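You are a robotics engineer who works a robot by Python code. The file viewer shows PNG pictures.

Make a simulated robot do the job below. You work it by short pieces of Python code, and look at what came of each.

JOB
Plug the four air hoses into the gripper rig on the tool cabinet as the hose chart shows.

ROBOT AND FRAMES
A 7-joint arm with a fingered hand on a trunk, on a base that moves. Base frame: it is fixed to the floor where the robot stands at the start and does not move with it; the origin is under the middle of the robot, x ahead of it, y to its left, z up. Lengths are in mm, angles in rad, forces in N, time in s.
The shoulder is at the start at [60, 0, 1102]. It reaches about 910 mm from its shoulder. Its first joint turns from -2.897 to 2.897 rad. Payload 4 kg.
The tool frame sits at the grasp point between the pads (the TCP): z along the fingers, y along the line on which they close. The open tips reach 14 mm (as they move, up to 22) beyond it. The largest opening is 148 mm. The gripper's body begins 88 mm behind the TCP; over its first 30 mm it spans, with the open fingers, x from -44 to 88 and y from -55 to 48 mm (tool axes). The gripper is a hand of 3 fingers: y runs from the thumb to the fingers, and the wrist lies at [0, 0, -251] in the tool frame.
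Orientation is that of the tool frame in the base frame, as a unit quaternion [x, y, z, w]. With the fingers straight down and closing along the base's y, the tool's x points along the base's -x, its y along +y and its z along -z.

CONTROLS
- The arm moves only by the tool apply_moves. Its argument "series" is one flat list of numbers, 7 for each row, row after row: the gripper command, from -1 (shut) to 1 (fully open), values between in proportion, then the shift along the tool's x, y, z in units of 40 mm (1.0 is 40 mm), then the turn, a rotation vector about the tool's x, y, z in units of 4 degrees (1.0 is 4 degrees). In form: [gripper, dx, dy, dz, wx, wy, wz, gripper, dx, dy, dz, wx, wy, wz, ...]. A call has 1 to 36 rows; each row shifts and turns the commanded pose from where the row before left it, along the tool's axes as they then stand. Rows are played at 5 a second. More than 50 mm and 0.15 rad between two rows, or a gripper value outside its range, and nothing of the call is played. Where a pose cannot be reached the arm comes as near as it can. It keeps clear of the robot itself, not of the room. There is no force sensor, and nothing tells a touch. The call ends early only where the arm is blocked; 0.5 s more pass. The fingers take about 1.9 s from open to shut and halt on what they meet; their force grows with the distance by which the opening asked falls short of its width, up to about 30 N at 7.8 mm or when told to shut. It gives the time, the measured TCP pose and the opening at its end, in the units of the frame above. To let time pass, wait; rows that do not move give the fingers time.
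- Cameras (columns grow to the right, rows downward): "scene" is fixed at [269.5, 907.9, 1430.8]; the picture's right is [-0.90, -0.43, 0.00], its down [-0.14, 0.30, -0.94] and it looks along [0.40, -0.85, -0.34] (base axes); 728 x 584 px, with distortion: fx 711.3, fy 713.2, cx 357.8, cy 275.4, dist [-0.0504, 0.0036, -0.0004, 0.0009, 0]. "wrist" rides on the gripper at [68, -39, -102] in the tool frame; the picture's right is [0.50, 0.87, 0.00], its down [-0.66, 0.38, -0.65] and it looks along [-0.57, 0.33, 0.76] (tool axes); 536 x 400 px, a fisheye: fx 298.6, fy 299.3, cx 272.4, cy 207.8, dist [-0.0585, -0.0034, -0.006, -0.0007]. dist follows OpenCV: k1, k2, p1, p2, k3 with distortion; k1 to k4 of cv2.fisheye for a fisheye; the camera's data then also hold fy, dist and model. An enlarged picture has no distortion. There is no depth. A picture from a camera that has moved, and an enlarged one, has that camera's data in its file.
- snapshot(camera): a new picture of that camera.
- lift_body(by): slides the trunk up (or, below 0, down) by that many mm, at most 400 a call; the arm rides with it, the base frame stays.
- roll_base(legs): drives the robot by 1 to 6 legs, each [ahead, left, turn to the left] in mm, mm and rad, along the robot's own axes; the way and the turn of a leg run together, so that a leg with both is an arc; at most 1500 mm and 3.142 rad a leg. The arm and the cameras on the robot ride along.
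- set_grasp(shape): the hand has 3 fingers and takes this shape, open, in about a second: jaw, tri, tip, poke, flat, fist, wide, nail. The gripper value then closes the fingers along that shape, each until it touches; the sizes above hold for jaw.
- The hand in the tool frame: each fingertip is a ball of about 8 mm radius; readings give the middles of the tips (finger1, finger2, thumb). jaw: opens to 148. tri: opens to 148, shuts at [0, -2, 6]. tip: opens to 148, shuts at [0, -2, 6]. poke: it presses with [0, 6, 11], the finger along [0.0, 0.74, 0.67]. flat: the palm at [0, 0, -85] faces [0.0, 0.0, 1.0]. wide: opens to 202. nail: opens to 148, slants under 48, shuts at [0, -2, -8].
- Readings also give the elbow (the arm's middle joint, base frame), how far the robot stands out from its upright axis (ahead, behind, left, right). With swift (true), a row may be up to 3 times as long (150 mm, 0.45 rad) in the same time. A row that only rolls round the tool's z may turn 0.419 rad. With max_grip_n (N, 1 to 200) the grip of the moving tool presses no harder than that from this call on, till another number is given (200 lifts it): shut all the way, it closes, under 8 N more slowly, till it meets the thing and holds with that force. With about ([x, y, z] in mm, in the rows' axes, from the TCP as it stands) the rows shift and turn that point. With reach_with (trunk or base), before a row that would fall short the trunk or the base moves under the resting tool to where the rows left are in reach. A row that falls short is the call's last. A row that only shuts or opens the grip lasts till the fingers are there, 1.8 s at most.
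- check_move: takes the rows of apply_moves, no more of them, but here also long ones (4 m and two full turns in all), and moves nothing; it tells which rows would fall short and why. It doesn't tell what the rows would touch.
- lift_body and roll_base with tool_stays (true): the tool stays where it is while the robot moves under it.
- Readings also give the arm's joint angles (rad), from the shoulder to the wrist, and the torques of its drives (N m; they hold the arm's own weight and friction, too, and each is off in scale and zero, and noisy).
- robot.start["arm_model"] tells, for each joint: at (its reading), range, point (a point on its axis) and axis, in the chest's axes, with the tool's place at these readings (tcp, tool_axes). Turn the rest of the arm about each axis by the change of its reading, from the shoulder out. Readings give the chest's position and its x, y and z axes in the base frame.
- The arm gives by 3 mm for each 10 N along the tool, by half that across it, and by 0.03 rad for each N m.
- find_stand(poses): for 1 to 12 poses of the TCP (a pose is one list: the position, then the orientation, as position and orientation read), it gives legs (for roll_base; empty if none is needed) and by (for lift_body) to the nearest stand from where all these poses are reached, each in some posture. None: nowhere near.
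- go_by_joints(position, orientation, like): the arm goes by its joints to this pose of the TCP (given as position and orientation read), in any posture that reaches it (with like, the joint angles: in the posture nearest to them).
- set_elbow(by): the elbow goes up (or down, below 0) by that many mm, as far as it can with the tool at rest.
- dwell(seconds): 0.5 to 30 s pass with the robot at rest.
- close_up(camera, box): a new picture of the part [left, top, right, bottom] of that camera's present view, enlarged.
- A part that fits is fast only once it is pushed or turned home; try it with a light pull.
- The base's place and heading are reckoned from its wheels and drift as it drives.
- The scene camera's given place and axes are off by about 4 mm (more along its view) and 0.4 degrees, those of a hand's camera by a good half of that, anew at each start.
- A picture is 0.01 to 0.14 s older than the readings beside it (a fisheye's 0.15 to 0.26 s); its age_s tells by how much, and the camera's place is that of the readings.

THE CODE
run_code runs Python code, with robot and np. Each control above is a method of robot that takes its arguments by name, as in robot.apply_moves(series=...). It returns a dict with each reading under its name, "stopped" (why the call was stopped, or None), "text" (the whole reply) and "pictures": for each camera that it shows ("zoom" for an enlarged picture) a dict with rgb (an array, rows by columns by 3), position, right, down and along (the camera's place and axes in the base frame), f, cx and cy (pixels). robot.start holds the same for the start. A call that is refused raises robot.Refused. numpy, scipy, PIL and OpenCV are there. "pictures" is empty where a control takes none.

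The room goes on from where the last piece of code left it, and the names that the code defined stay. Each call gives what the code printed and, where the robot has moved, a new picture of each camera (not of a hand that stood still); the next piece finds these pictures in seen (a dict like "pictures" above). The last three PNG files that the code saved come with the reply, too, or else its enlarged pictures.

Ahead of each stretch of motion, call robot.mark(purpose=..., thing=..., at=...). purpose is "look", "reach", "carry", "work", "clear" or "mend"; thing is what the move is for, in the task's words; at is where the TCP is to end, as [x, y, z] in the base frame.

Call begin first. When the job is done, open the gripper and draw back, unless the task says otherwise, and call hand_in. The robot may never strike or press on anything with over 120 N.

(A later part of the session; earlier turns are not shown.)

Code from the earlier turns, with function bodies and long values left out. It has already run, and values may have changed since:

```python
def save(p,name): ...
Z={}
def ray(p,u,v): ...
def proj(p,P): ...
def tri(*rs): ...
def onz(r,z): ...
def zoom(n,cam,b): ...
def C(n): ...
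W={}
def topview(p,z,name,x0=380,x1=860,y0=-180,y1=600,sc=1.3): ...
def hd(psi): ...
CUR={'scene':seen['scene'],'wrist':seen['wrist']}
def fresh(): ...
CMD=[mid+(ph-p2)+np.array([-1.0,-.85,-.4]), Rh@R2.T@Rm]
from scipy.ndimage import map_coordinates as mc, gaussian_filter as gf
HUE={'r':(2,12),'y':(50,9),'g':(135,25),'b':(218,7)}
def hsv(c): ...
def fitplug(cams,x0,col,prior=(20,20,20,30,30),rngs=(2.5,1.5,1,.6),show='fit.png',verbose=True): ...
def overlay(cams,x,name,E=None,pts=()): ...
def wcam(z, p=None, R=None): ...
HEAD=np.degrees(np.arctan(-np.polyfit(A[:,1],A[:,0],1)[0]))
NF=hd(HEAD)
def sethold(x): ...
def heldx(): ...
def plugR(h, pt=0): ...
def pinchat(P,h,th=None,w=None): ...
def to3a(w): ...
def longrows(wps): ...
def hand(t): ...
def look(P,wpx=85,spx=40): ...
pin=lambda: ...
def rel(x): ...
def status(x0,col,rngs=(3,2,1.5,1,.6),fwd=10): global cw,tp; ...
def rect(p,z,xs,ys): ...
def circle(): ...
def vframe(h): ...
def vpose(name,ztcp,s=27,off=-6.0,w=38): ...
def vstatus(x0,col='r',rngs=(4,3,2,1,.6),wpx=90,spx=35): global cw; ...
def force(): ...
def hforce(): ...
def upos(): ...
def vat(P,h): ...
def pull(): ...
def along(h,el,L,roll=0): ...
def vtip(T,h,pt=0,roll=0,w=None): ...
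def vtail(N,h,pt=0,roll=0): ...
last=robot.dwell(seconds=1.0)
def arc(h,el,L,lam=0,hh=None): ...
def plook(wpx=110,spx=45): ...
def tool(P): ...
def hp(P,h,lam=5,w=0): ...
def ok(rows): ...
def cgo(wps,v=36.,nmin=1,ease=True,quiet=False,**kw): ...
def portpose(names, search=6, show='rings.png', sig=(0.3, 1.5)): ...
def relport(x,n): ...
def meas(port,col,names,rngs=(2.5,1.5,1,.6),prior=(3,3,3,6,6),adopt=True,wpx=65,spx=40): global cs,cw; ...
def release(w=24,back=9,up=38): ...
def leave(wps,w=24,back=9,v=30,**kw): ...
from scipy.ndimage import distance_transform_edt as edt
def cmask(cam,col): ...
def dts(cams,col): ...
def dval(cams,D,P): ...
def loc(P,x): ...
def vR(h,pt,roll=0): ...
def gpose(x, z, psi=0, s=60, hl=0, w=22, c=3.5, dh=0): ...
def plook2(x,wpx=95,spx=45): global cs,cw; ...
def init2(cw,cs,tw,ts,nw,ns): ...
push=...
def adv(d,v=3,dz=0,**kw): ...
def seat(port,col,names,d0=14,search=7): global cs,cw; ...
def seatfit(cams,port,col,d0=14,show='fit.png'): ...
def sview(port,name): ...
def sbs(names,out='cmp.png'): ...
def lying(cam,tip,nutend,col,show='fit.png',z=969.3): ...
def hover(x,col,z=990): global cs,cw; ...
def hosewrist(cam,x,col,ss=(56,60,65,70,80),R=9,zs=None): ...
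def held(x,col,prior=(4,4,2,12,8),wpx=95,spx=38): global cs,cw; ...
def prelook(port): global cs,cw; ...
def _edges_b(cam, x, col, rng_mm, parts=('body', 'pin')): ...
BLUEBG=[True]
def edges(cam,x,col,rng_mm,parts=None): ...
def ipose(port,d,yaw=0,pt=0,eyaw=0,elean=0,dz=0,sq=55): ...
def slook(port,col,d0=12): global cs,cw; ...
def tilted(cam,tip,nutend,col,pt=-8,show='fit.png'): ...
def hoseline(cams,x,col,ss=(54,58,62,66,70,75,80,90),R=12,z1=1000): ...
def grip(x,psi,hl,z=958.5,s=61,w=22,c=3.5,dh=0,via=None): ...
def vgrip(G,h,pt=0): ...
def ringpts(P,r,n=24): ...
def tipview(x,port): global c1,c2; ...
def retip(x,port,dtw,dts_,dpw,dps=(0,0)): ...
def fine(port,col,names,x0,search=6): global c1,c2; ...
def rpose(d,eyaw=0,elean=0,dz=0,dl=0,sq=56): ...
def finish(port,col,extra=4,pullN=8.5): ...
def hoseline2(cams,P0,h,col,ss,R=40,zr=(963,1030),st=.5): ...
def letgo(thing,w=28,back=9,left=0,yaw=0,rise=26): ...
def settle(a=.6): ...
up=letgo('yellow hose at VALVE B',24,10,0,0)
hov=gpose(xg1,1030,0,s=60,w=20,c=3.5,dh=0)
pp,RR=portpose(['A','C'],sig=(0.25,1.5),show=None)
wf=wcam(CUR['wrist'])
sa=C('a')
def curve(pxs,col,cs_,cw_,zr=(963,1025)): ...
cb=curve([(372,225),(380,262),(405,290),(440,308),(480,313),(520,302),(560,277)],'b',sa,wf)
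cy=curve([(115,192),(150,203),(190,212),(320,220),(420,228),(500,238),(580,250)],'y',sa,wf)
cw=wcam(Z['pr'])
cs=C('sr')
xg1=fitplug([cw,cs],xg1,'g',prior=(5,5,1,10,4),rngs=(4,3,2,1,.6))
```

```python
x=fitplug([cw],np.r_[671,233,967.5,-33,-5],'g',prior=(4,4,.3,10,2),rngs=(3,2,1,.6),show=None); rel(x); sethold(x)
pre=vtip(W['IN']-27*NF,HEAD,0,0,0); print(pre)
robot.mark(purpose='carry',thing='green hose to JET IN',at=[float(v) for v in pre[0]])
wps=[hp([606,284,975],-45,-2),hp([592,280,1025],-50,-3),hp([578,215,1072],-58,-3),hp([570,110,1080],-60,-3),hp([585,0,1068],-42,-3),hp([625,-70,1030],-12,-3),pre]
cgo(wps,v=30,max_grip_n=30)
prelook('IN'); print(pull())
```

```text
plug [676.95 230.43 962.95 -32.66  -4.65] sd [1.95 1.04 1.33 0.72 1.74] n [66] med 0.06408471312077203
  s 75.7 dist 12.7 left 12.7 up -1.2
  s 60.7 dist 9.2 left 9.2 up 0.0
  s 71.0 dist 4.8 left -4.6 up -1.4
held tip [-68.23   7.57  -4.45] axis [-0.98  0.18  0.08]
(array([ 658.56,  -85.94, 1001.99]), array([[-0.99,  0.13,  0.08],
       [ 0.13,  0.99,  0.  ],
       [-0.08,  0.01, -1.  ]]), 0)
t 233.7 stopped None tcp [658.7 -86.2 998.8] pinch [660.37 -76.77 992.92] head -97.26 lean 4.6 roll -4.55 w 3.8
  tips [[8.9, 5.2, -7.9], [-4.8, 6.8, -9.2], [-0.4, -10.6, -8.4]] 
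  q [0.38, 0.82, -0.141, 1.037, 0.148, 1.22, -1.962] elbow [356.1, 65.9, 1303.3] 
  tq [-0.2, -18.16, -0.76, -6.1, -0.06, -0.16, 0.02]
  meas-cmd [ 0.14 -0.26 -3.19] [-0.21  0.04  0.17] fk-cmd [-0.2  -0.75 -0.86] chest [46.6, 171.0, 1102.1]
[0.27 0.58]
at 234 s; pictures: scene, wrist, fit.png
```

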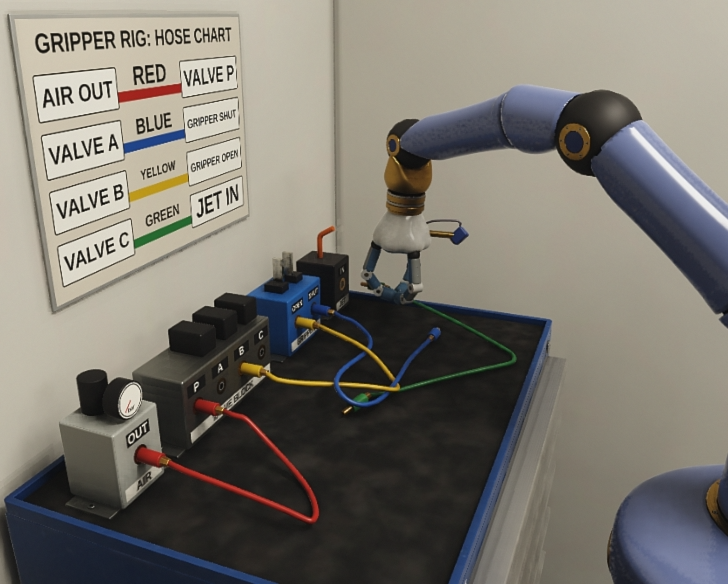

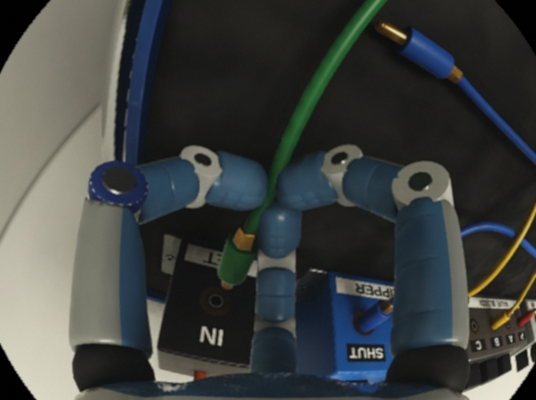

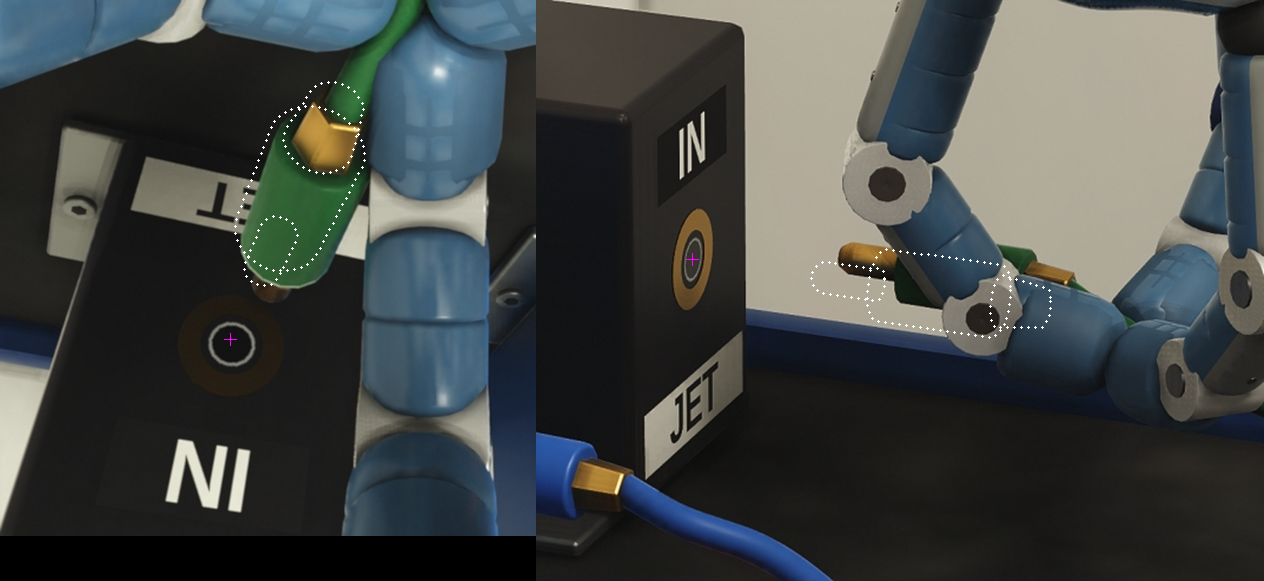

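```python
zoom('a','scene',[320,345,440,441]); topview(C(CUR['scene']),968,'top.png')
pp,RR=portpose(['IN'],sig=(0.2,1.5),show=None); CMD[0],CMD[1]=pp,RR
cw=wcam(Z['pr']); x=fitplug([cw,cs],init2(cw,cs,(270,290),(305,258),(326,138),(515,272)),'g',prior=(3,3,3,8,8),rngs=(2,1.5,1,.6)); print(relport(x,'IN')); rel(x); sethold(x)
```

```text
IN off mm [0.21 0.92] r 4.21 sc 11.3
pose corr [ 0.    0.02 -0.01 -0.26 -0.36 -0.66] res [-0.  -0.1]
tri err [0.19, 0.19] [0.35, 0.35] len 44.7
plug [ 720.63  -86.8  1017.28    5.27    2.18] sd [0.68 0.45 0.39 0.98 1.19] n [30, 3] med 0.08923989657481554
[-32.94   0.78   5.31   2.2    2.18]
  s 70.5 dist 14.6 left 13.3 up -6.0
  s 56.8 dist 12.5 left 11.8 up -4.1
  s 64.9 dist 6.7 left -4.2 up -5.2
held tip [-62.95   7.75 -10.88] axis [-0.97  0.22  0.04]
at 234 s; pictures: a.png, top.png, fit.png
```

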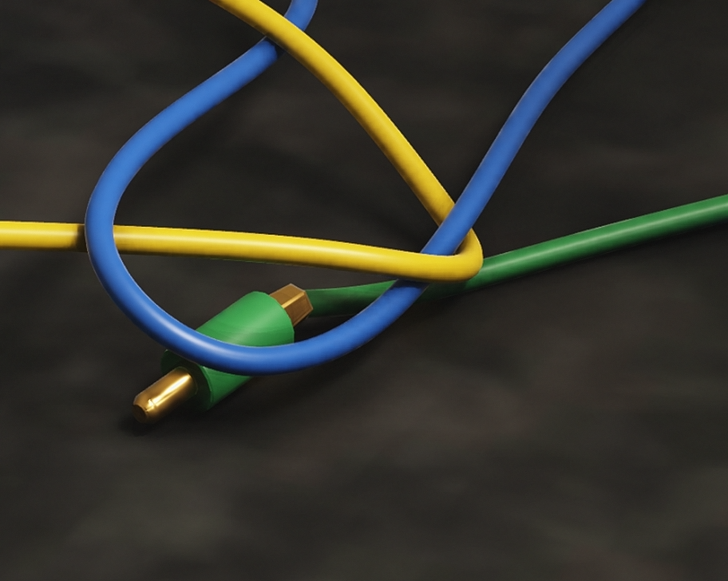

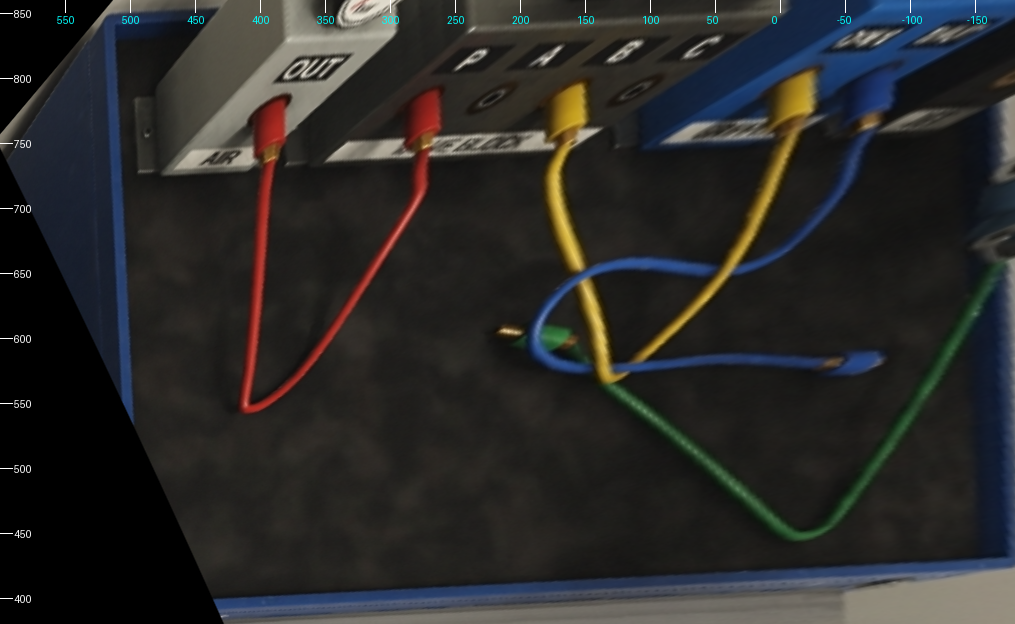

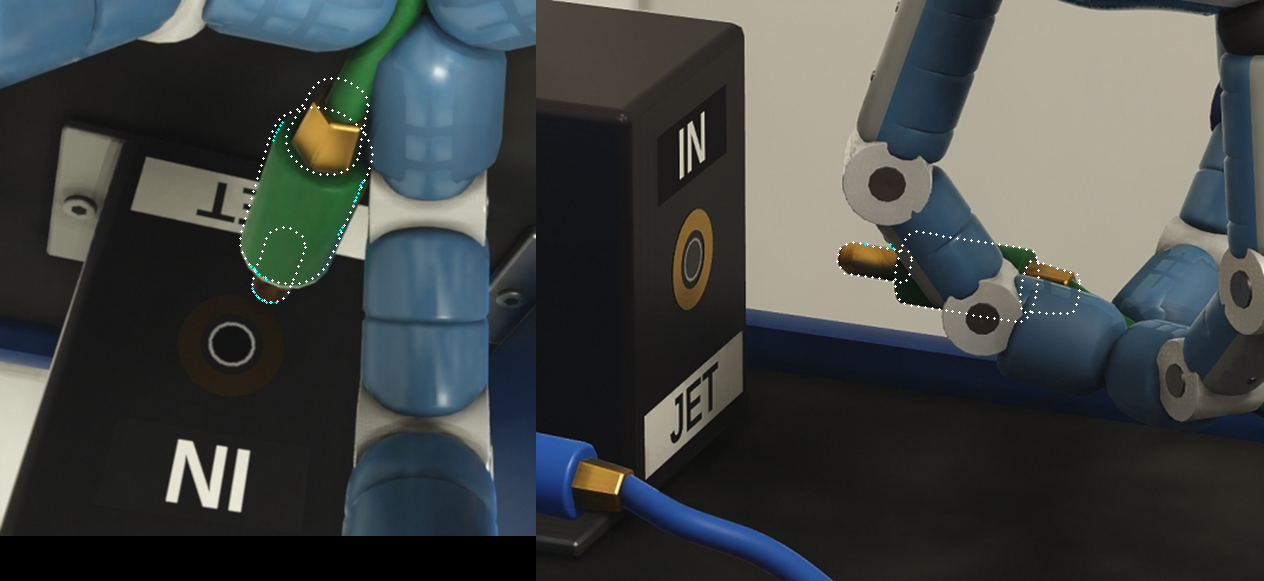

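```python
print(np.round(hsv(np.asarray(Z['pr']['rgb'])[[230,210,250],[290,300,280]].astype(np.float32)),2))
cgo([ipose('IN',-4,5,4)],v=12,nmin=4,quiet=True); print(last['fingertips'],pull())
x,pp,RR=fine('IN','g',['IN'],heldx(),search=3)
```

```text
[[122.67 123.83 123.91]
 [  0.49   0.5    0.48]
 [  0.36   0.37   0.38]]
[[8.9, 5.2, -7.9], [-4.8, 6.8, -9.2], [-0.4, -10.6, -8.4]] [0.33 0.49]
IN off mm [-0.86 -0.93] r 4.11 sc 5.5
pose corr [-0.   -0.    0.01  0.1   0.97  0.65] res [0. 0.]
plug [ 750.5   -85.15 1012.35    6.76    3.78] sd [0.37 0.22 0.34 0.54 1.06] n [49, 10] med 0.12271978287749949
[-3.03  0.83  0.39  3.69  3.78]
at 236 s; pictures: scene, wrist, fit.png
```

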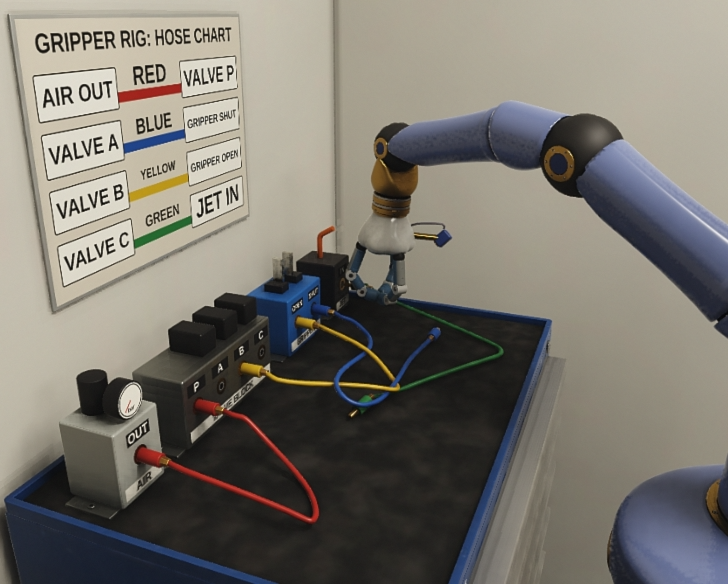

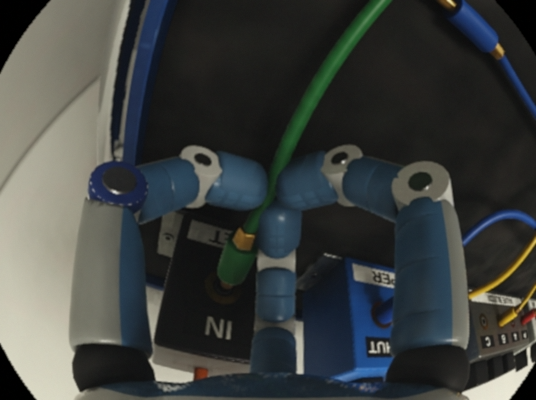

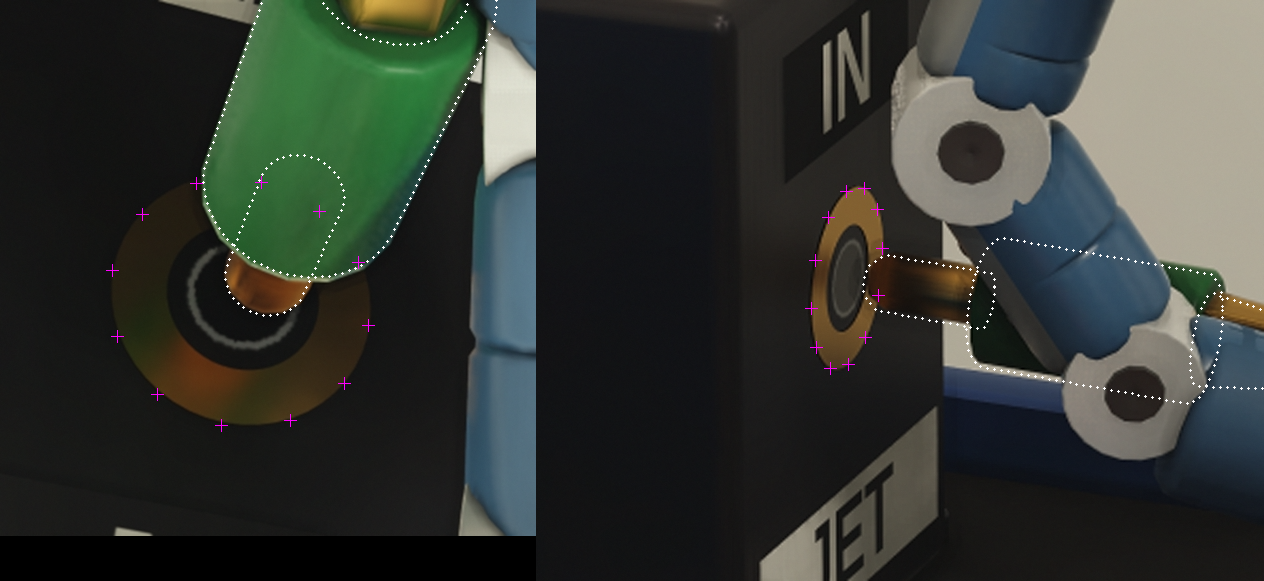

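```python
x[:3]-=0.3*NF; sethold(x); F0=pull()
robot.mark(purpose='work',thing='green hose into JET IN',at=[float(v) for v in ipose('IN',14,1,2,17,8)[0]])
cgo([ipose('IN',-1.5,4,4),ipose('IN',4.5,4,4,2,1)],v=2.5,quiet=True); f=push(); print(f,pull()-F0,last['fingertips'])
x,pp,RR=fine('IN','g',['C'],heldx(),search=4)
```

```text
held tip [-63.54   8.67 -11.18] axis [-0.98  0.2   0.05]
2.6 [ 2.62 -0.18] [[8.9, 5.2, -7.9], [-4.8, 6.8, -9.2], [-0.4, -10.6, -8.4]]
C off mm [-0.65 -0.15] r 4.12 sc 8.2
pose corr [ 0.   -0.    0.01 -0.23  0.11  0.11] res [ 0. -0.]
plug [ 757.21  -85.6  1010.99    8.65    0.66] sd [0.26 0.26 0.46 0.81 1.7 ] n [46, 10] med 0.13670217133303686
[ 3.65  0.02 -0.98  5.58  0.66]
at 237 s; pictures: scene, wrist, fit.png
```

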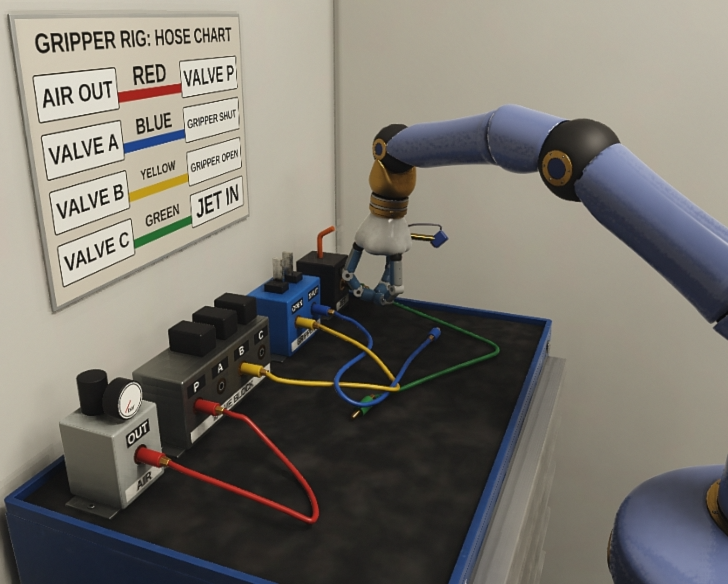

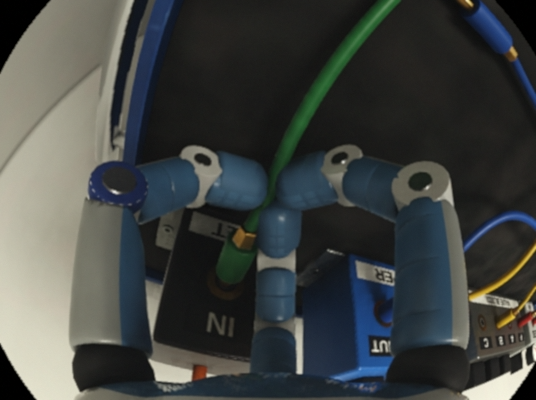

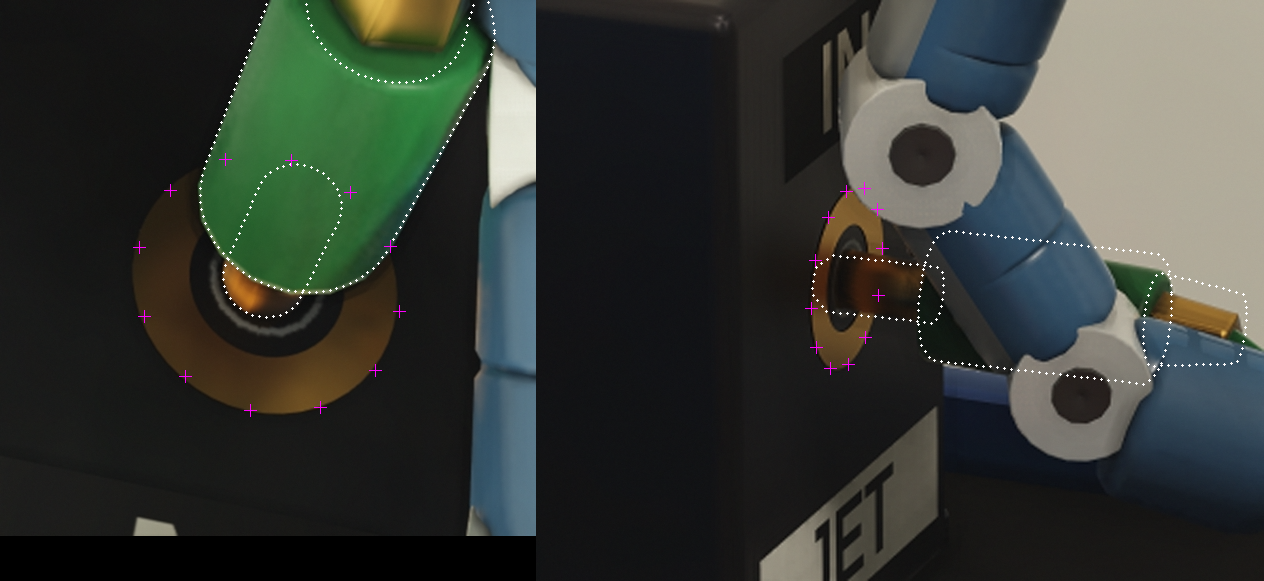

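```python
cgo([ipose('IN',7.5,2,3,9,4,sq=58),ipose('IN',11,1,2.5,15,7,sq=58),ipose('IN',17,0.5,2,18,9,sq=58)],v=2.8,quiet=True); f=push(); print(f,pull()-F0,last['fingertips'])
if f<18: f=adv(5)
y,x=slook('IN','g',13)
```

```text
12.2 [12.36  1.7 ] [[8.9, 5.2, -7.9], [-4.8, 6.8, -9.2], [0.4, -10.6, -9.2]]
adv 5 F 13.2 [13.3  2.6] [[8.9, 5.2, -7.9], [-5.0, 7.2, -8.9], [-0.1, -9.0, -9.0]] None
IN depth 13.00 yaw 0.0 pitch 0.0 off 0.00 0.00 n [0] med nan
at 240 s; pictures: scene, wrist, fit.png
```

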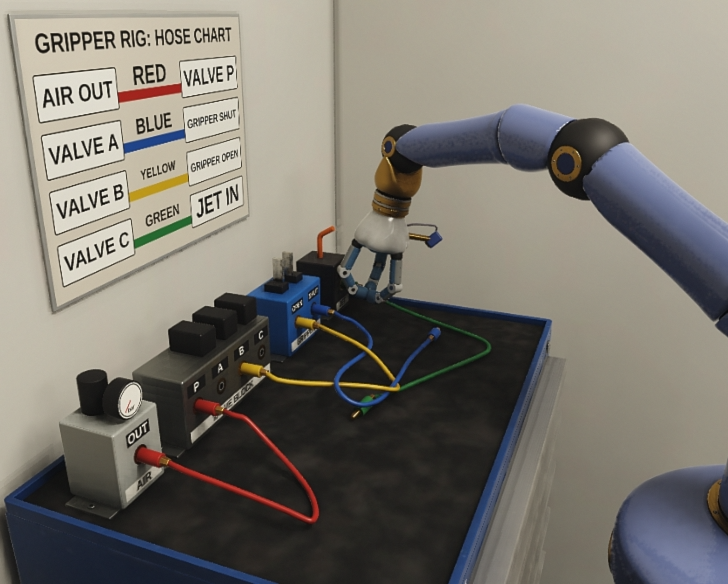

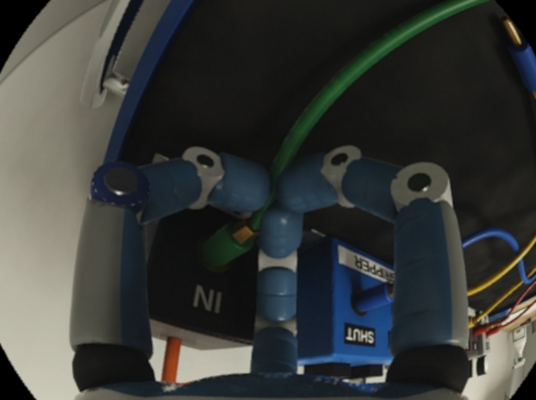

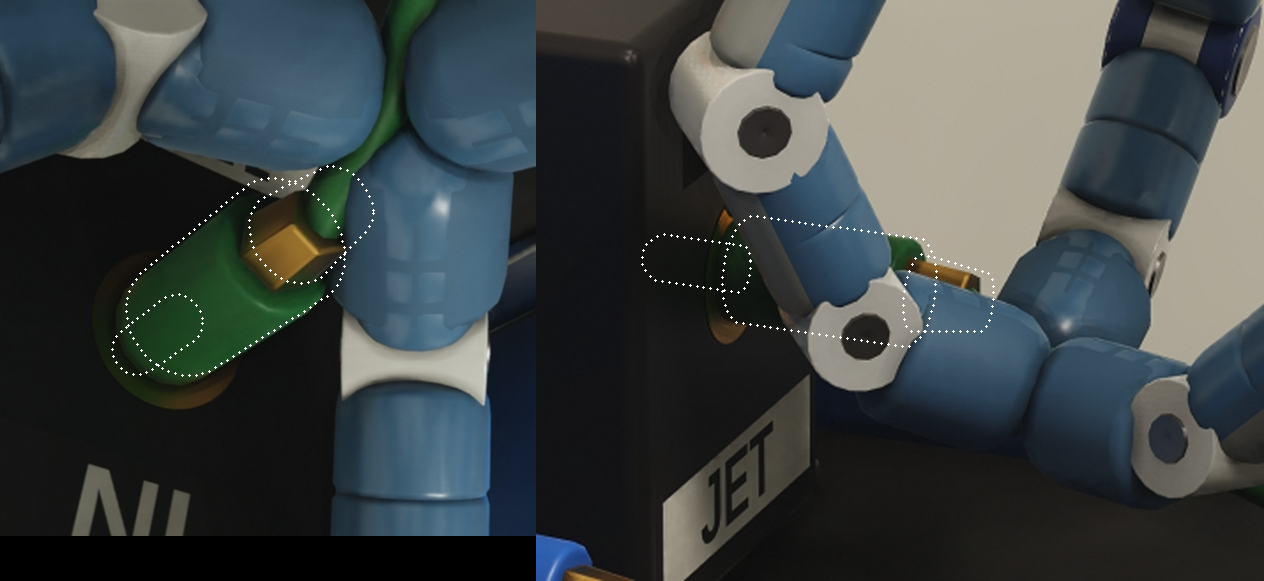

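```python
f=adv(4); sview('IN','s1')
f=adv(-(f+9)/1.6,v=5); sview('IN','s2'); sbs(['s1','s2'])
fresh(); zoom('a','scene',[325,320,505,464]); topview(C(CUR['scene']),966,'top.png')
```

```text
adv 4 F 19.2 [19.4  4. ] [[8.9, 5.2, -7.9], [-5.0, 7.2, -8.9], [-0.1, -9.0, -9.0]] None
adv -17.625 F -7.8 [-7.7 -3. ] [[8.7, 6.1, -7.8], [-5.0, 7.2, -8.9], [-0.1, -9.0, -9.0]] None
at 242 s; pictures: scene, wrist, cmp.png, a.png, top.png
```

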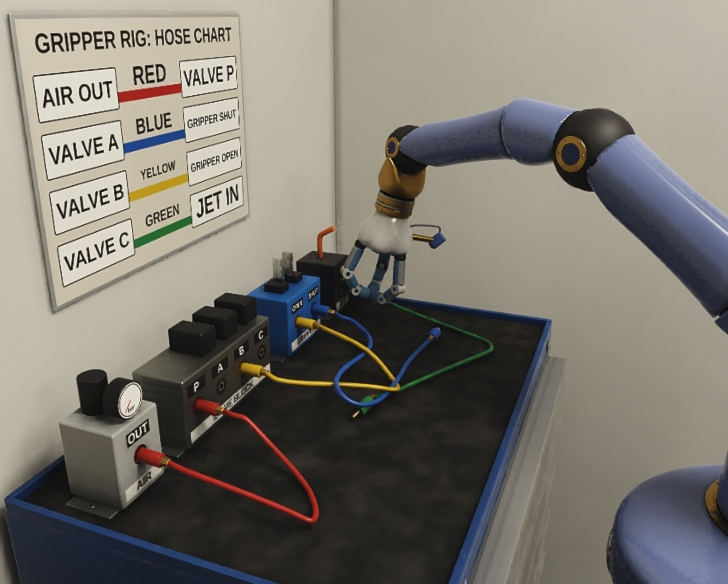

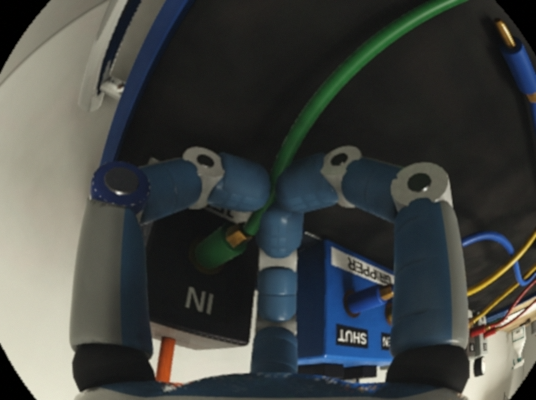

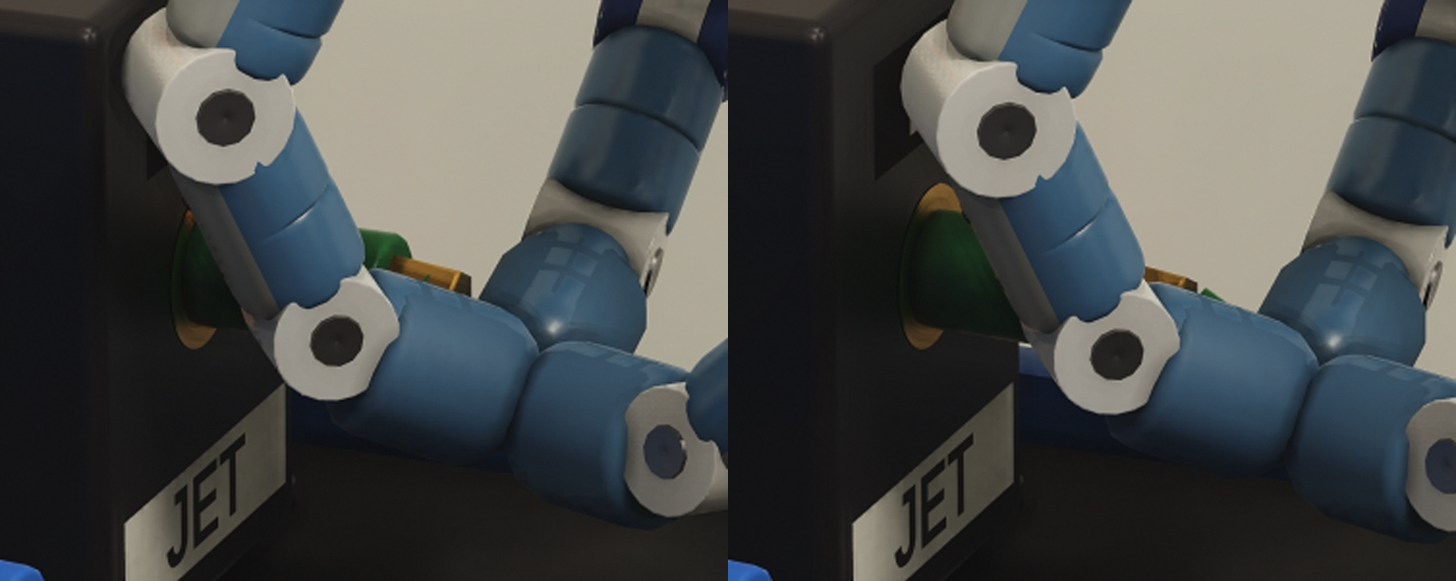

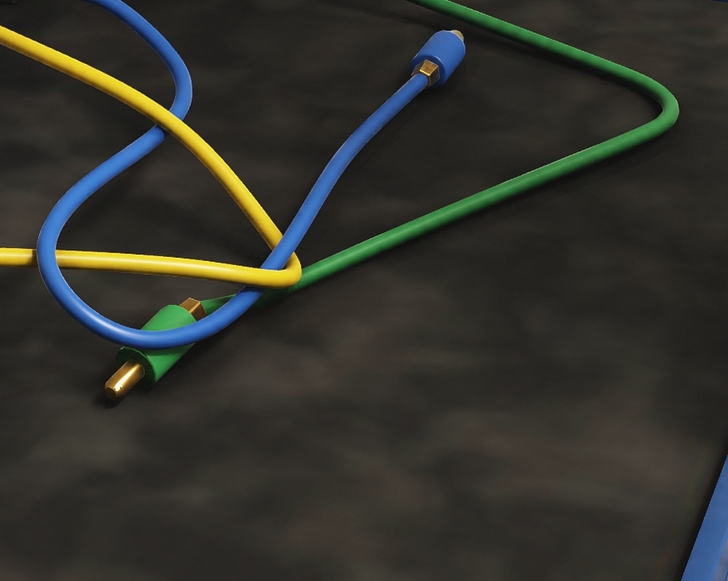

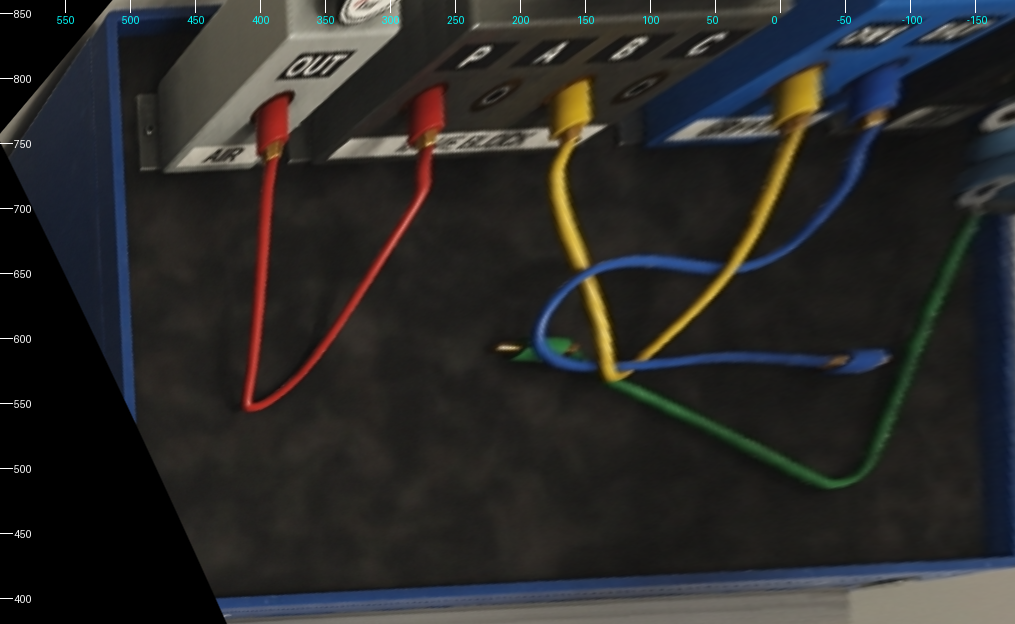

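```python
xb2=lying(C('a'),(458,35),(423,80),'b',show=None)
up=letgo('green hose at JET IN',24,11,0,0)
hov=gpose(xb2,1000,-60,s=60,w=21,c=3.5,dh=0); print(hov)
robot.mark(purpose='reach',thing='blue hose, second plug',at=[float(v) for v in gpose(xb2,959,-60)[0]])
cgo([up,hp([645,-62,1045],-40,-3,22),hp([598,-30,1035],-115,0,21),hov],v=30)
look(xb2[:3]-52*hd(xb2[3]),wpx=90,spx=38); cw=wcam(Z['pr']); cs=C('sr'); overlay([cw,cs],xb2,'fit.png')
```

```text
plug [579.73 -72.64 969.29 -88.72  -0.19] sd [0.39 1.07 0.3  1.   1.09] n [73] med 0.026089961714372636
open 24.9 [[18.0, 10.5, -7.9], [-18.1, 9.8, -8.0], [0.2, -21.1, -7.7]]
(array([ 574.89,  -12.73, 1000.  ]), array([[ 0.85,  0.52,  0.  ],
       [ 0.52, -0.85,  0.  ],
       [-0.  ,  0.  , -1.  ]]), 21)
t 249.9 stopped None tcp [575.5 -14.1 998.9] pinch [580.49 -22.2  992.92] head 121.43 lean 0.34 roll 0.33 w 21.6
  tips [[16.7, 10.0, -8.7], [-16.1, 8.8, -7.4], [0.2, -18.0, -8.1]] 
  q [-0.091, 0.623, -0.682, 1.543, 0.424, 1.124, 0.337] elbow [325.8, 166.3, 1359.3] 
  tq [-0.65, -13.96, -2.76, -5.42, -0.03, 0.04, 0.03]
  meas-cmd [ 0.61 -1.37 -1.1 ] [ 0.09 -0.33  0.16] fk-cmd [-0.01 -0.3  -0.72] chest [46.5, 172.1, 1101.3]
at 250 s; pictures: scene, wrist, fit.png
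```

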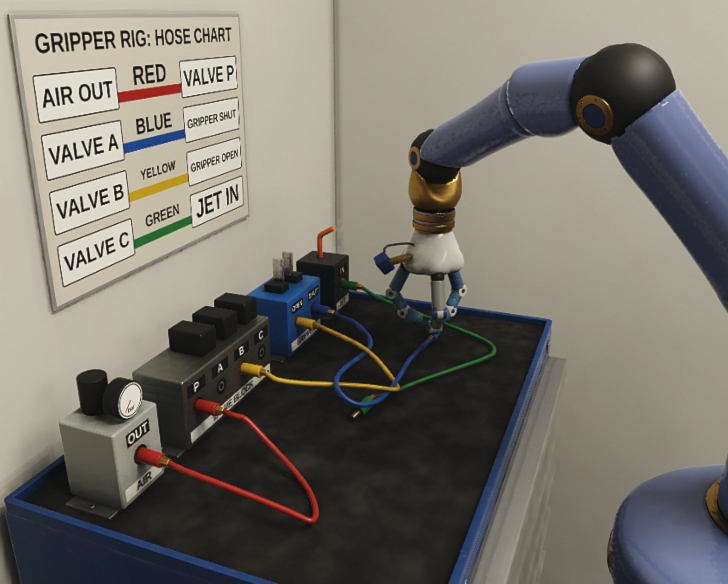

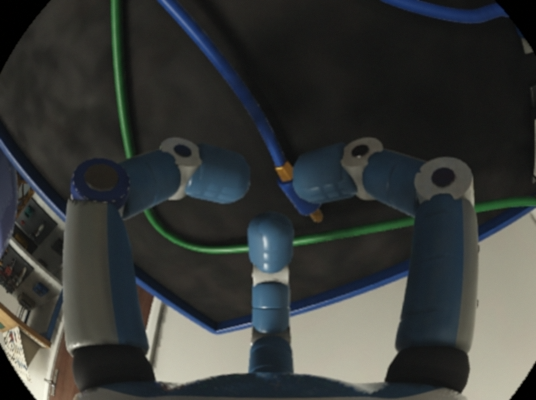

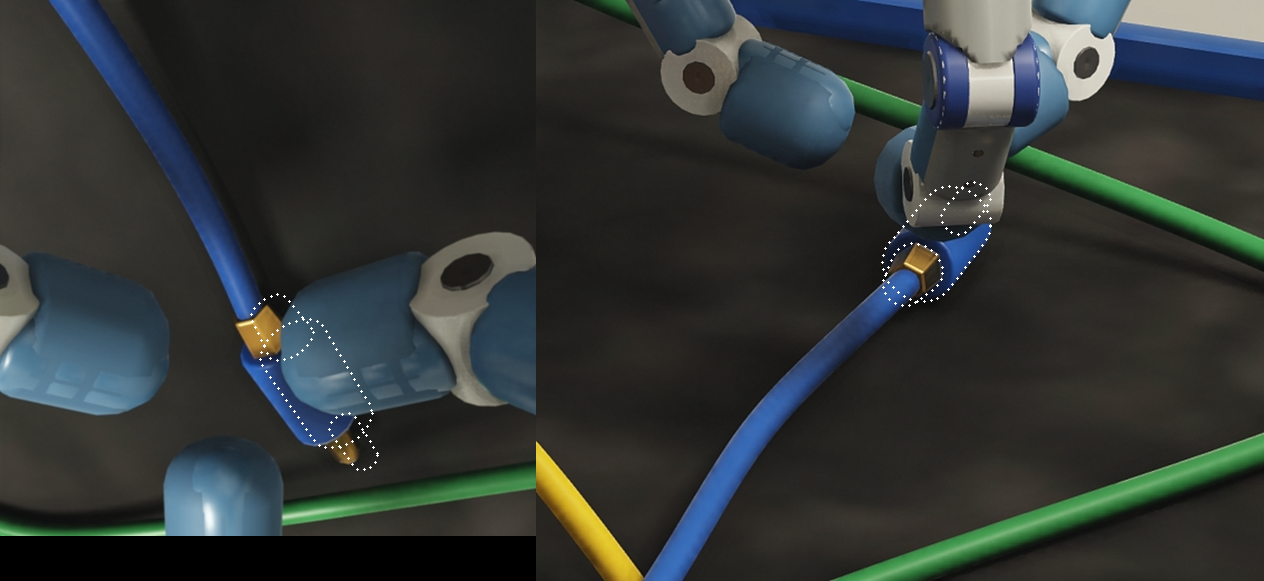

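```python
settle(.5); cw=wcam(Z['pr'])
N,e=tri(ray(cw,258,335),ray(cs,381,268)); print(N,e)
T=onz(ray(cw,347,457),N[2]-.5); d=T-N; print(T,np.linalg.norm(d)); h=np.degrees(np.arctan2(d[1],d[0]))
BLUEBG[0]=False
xb2=fitplug([cw,cs],np.r_[N+45*hd(h)-[0,0,.5],h,-1],'b',prior=(3,3,1,6,3),rngs=(2,1.5,1,.6)); print(hoseline([cw,cs],xb2,'b',R=12))
```

```text
[575.8  -25.16 973.5 ] [0.56, 0.56]
[577.58 -65.22 973.  ] 40.1119243307043
plug [578.28 -68.05 971.03 -87.58  -2.56] sd [0.24 0.22 0.47 0.48 0.86] n [72, 39] med 0.08844733489930323
[[ 54.     1.25 972.25   2.93   2.77]
 [ 58.     1.75 972.     2.93   2.75]
 [ 62.     2.25 972.     2.88   2.7 ]
 [ 66.     3.   972.     2.89   2.55]
 [ 70.     3.5  971.75   2.86   2.72]
 [ 75.     4.   971.5    2.79   2.69]
 [ 80.     4.25 972.     2.83   2.69]
 [ 90.     5.   972.75   2.88   2.74]]
at 250 s; pictures: fit.png
```

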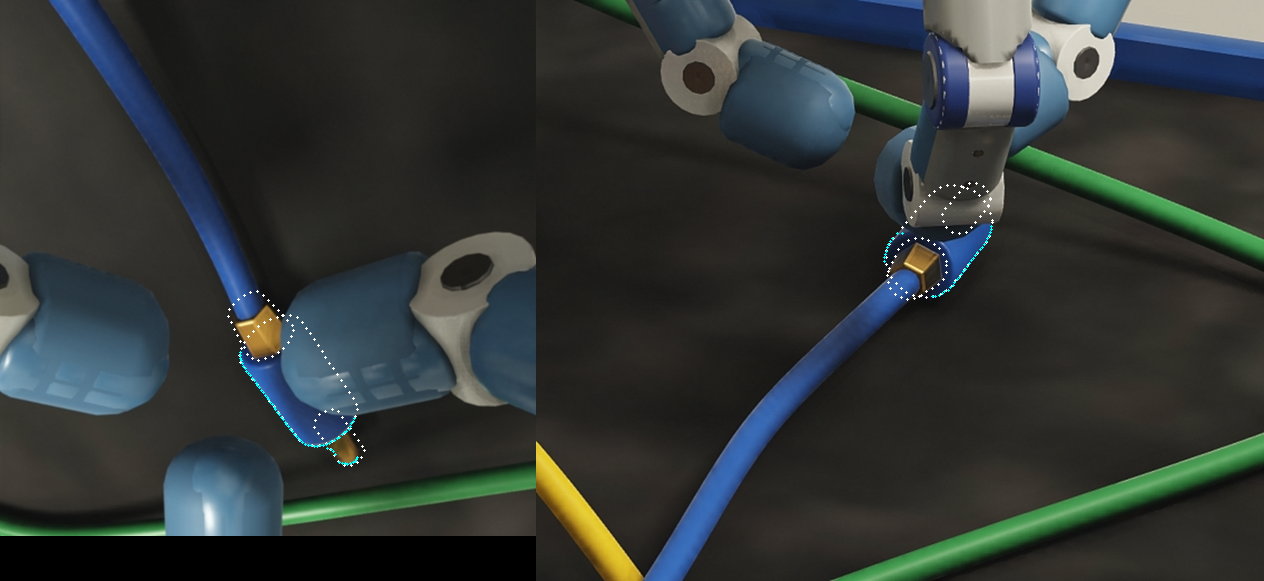

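```python
grip(xb2,-60,2.2,z=960.6,s=61,w=21,c=3.5,dh=-3); x=held(xb2,'b',prior=(3,3,1,12,5))
```

```text
down [575.3, -7.0, 958.4] [[16.7, 10.0, -8.7], [-16.1, 8.8, -7.4], [0.2, -18.0, -8.1]] [-0.67, -14.28, -2.87, -4.97, 0.0, 0.01, 0.01]
12 N 2.8 [[10.8, 7.4, -7.2], [-7.1, 3.3, -8.8], [-0.2, -8.5, -8.1]]
25 N 1.6 [[9.3, 6.0, -8.7], [-7.2, 0.9, -10.7], [-0.4, -6.5, -8.9]] [575.1, -6.7, 958.5]
plug [583.48 -71.17 968.39 -82.74  -5.27] sd [0.29 0.6  0.56 0.58 0.86] n [102, 10] med 0.07529253822526143
  s 62.4 dist 11.1 left 10.0 up -4.8
  s 61.1 dist 7.7 left -7.2 up -2.7
  s 70.3 dist 6.5 left -3.7 up -5.4
at 253 s; pictures: scene, wrist, fit.png
```

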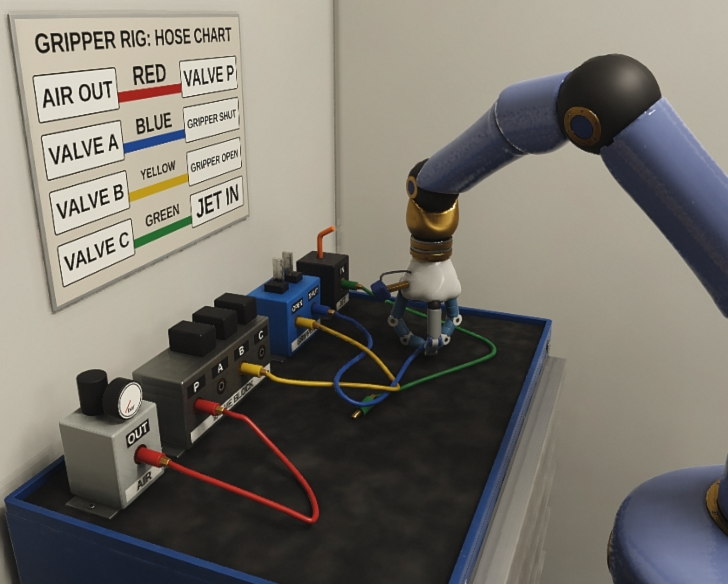

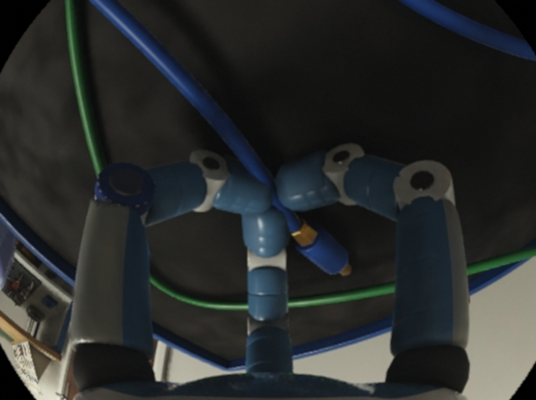

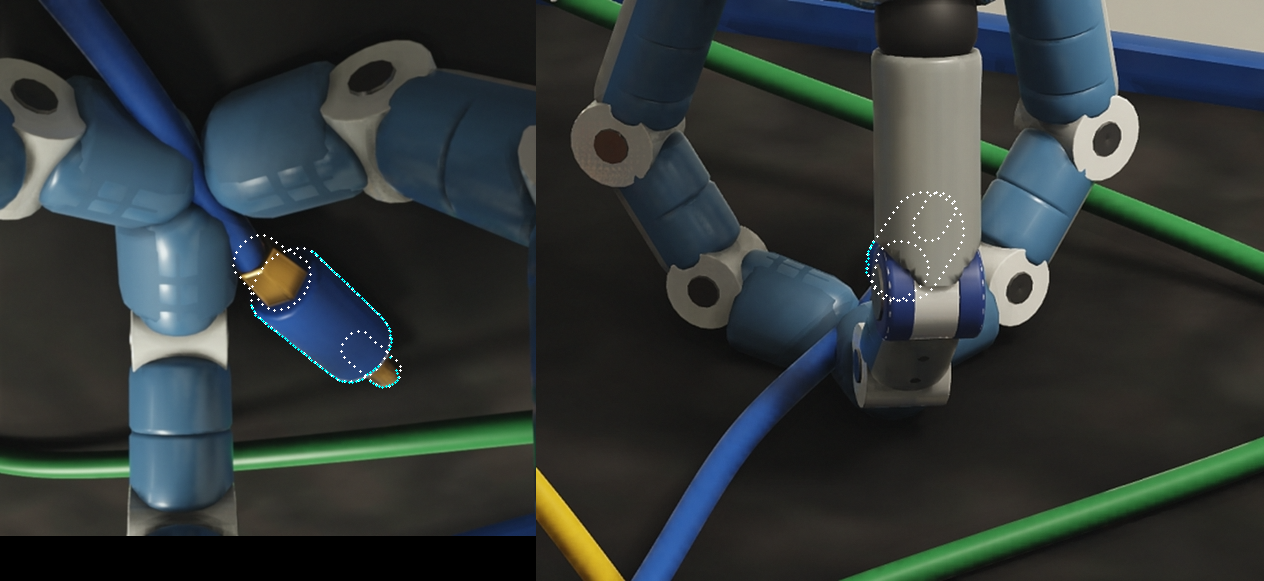

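```python
x[:3]+=[-0.5,1,0.7]; sethold(x); pre=ipose('A',-27); print(pre)
robot.mark(purpose='carry',thing='blue hose to VALVE A',at=[float(v) for v in pre[0]])
wps=[vgrip([578,-3,1000],-82,-2),vgrip([603,14,1055],-68,10),vgrip([645,80,1095],-35,18),vgrip([662,170,1102],3,18),vgrip([656,258,1068],14,9),pre]
cgo(wps,v=26,max_grip_n=30)
prelook('A'); print(pull())
```

```text
held tip [-23.48  59.09  -8.49] axis [-0.38  0.92  0.09]
(array([644.34, 283.48, 997.68]), array([[-0.42,  0.9 ,  0.09],
       [ 0.9 ,  0.43,  0.  ],
       [-0.03,  0.09, -1.  ]]), 0)
t 258.3 stopped None tcp [643.2 283.1 997.1] pinch [652.29 287.21 991.92] head -154.72 lean 5.16 roll -1.83 w 0.5
  tips [[8.0, 7.5, -8.5], [-5.4, -0.2, -10.0], [-0.4, -6.6, -10.4]] 
  q [-0.442, 0.625, -0.346, 1.429, 0.22, 1.035, -0.38] elbow [314.7, 256.0, 1353.4] 
  tq [0.03, -15.44, -1.16, -5.54, 0.02, 0.01, 0.09]
  meas-cmd [-1.14 -0.38 -0.58] [0.12 0.12 0.13] fk-cmd [-0.85  0.18  0.7 ] chest [46.8, 172.2, 1101.4]
[-0.2   0.24]
at 258 s; pictures: scene, wrist, fit.png
```

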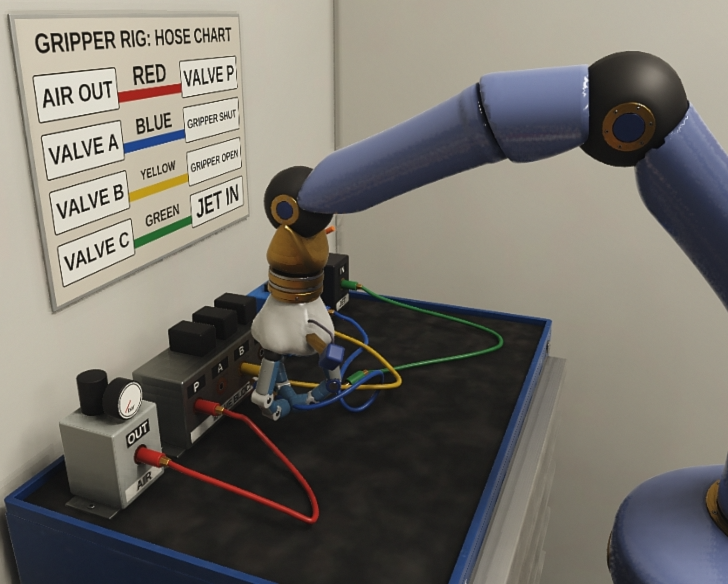

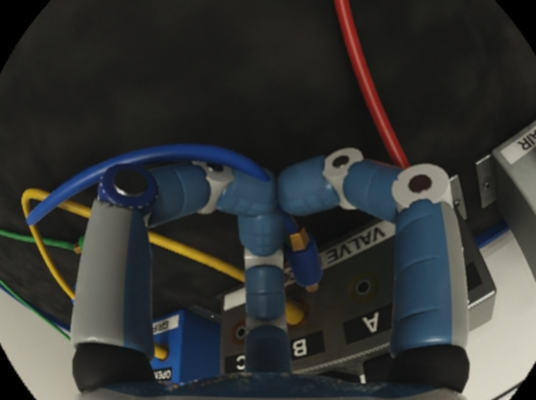

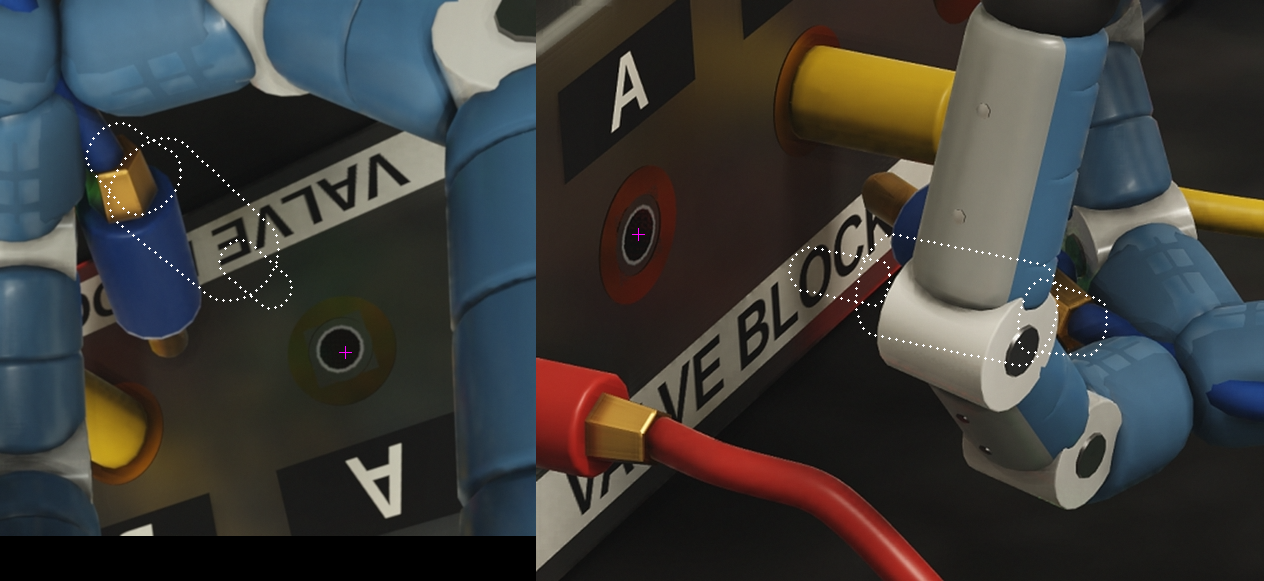

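```python
pp,RR=portpose(['A','C'],sig=(0.2,1.5),show=None); CMD[0],CMD[1]=pp,RR
cw=wcam(Z['pr']); x=fitplug([cw,cs],init2(cw,cs,(168,345),(336,186),(124,192),(534,302)),'b',prior=(3,3,3,8,8),rngs=(2,1.5,1,.6)); print(relport(x,'A')); rel(x)
zoom('a','scene',[255,335,415,463]); zoom('b','wrist',[170,110,350,290])
```

```text
A off mm [-1.05 -0.72] r 4.22 sc 9.0
C off mm [-0.54 -1.15] r 4.23 sc 10.4
pose corr [-0.07 -0.03  0.02 -0.03  0.64  0.99] res [ 0.1 -0.2 -0.1  0.2]
tri err [0.19, 0.19] [1.05, 1.05] len 47.6
plug [ 706.43  267.09 1015.27  -19.99    4.44] sd [0.29 0.3  0.27 0.49 0.72] n [56, 40] med 0.10515255829609528
[-28.41 -20.24   3.3  -23.06   4.44]
  s 65.8 dist 6.1 left 5.4 up -2.7
  s 61.7 dist 9.7 left -9.5 up -1.7
  s 69.7 dist 10.6 left -10.6 up -1.4
at 258 s; pictures: fit.png, a.png, b.png
```

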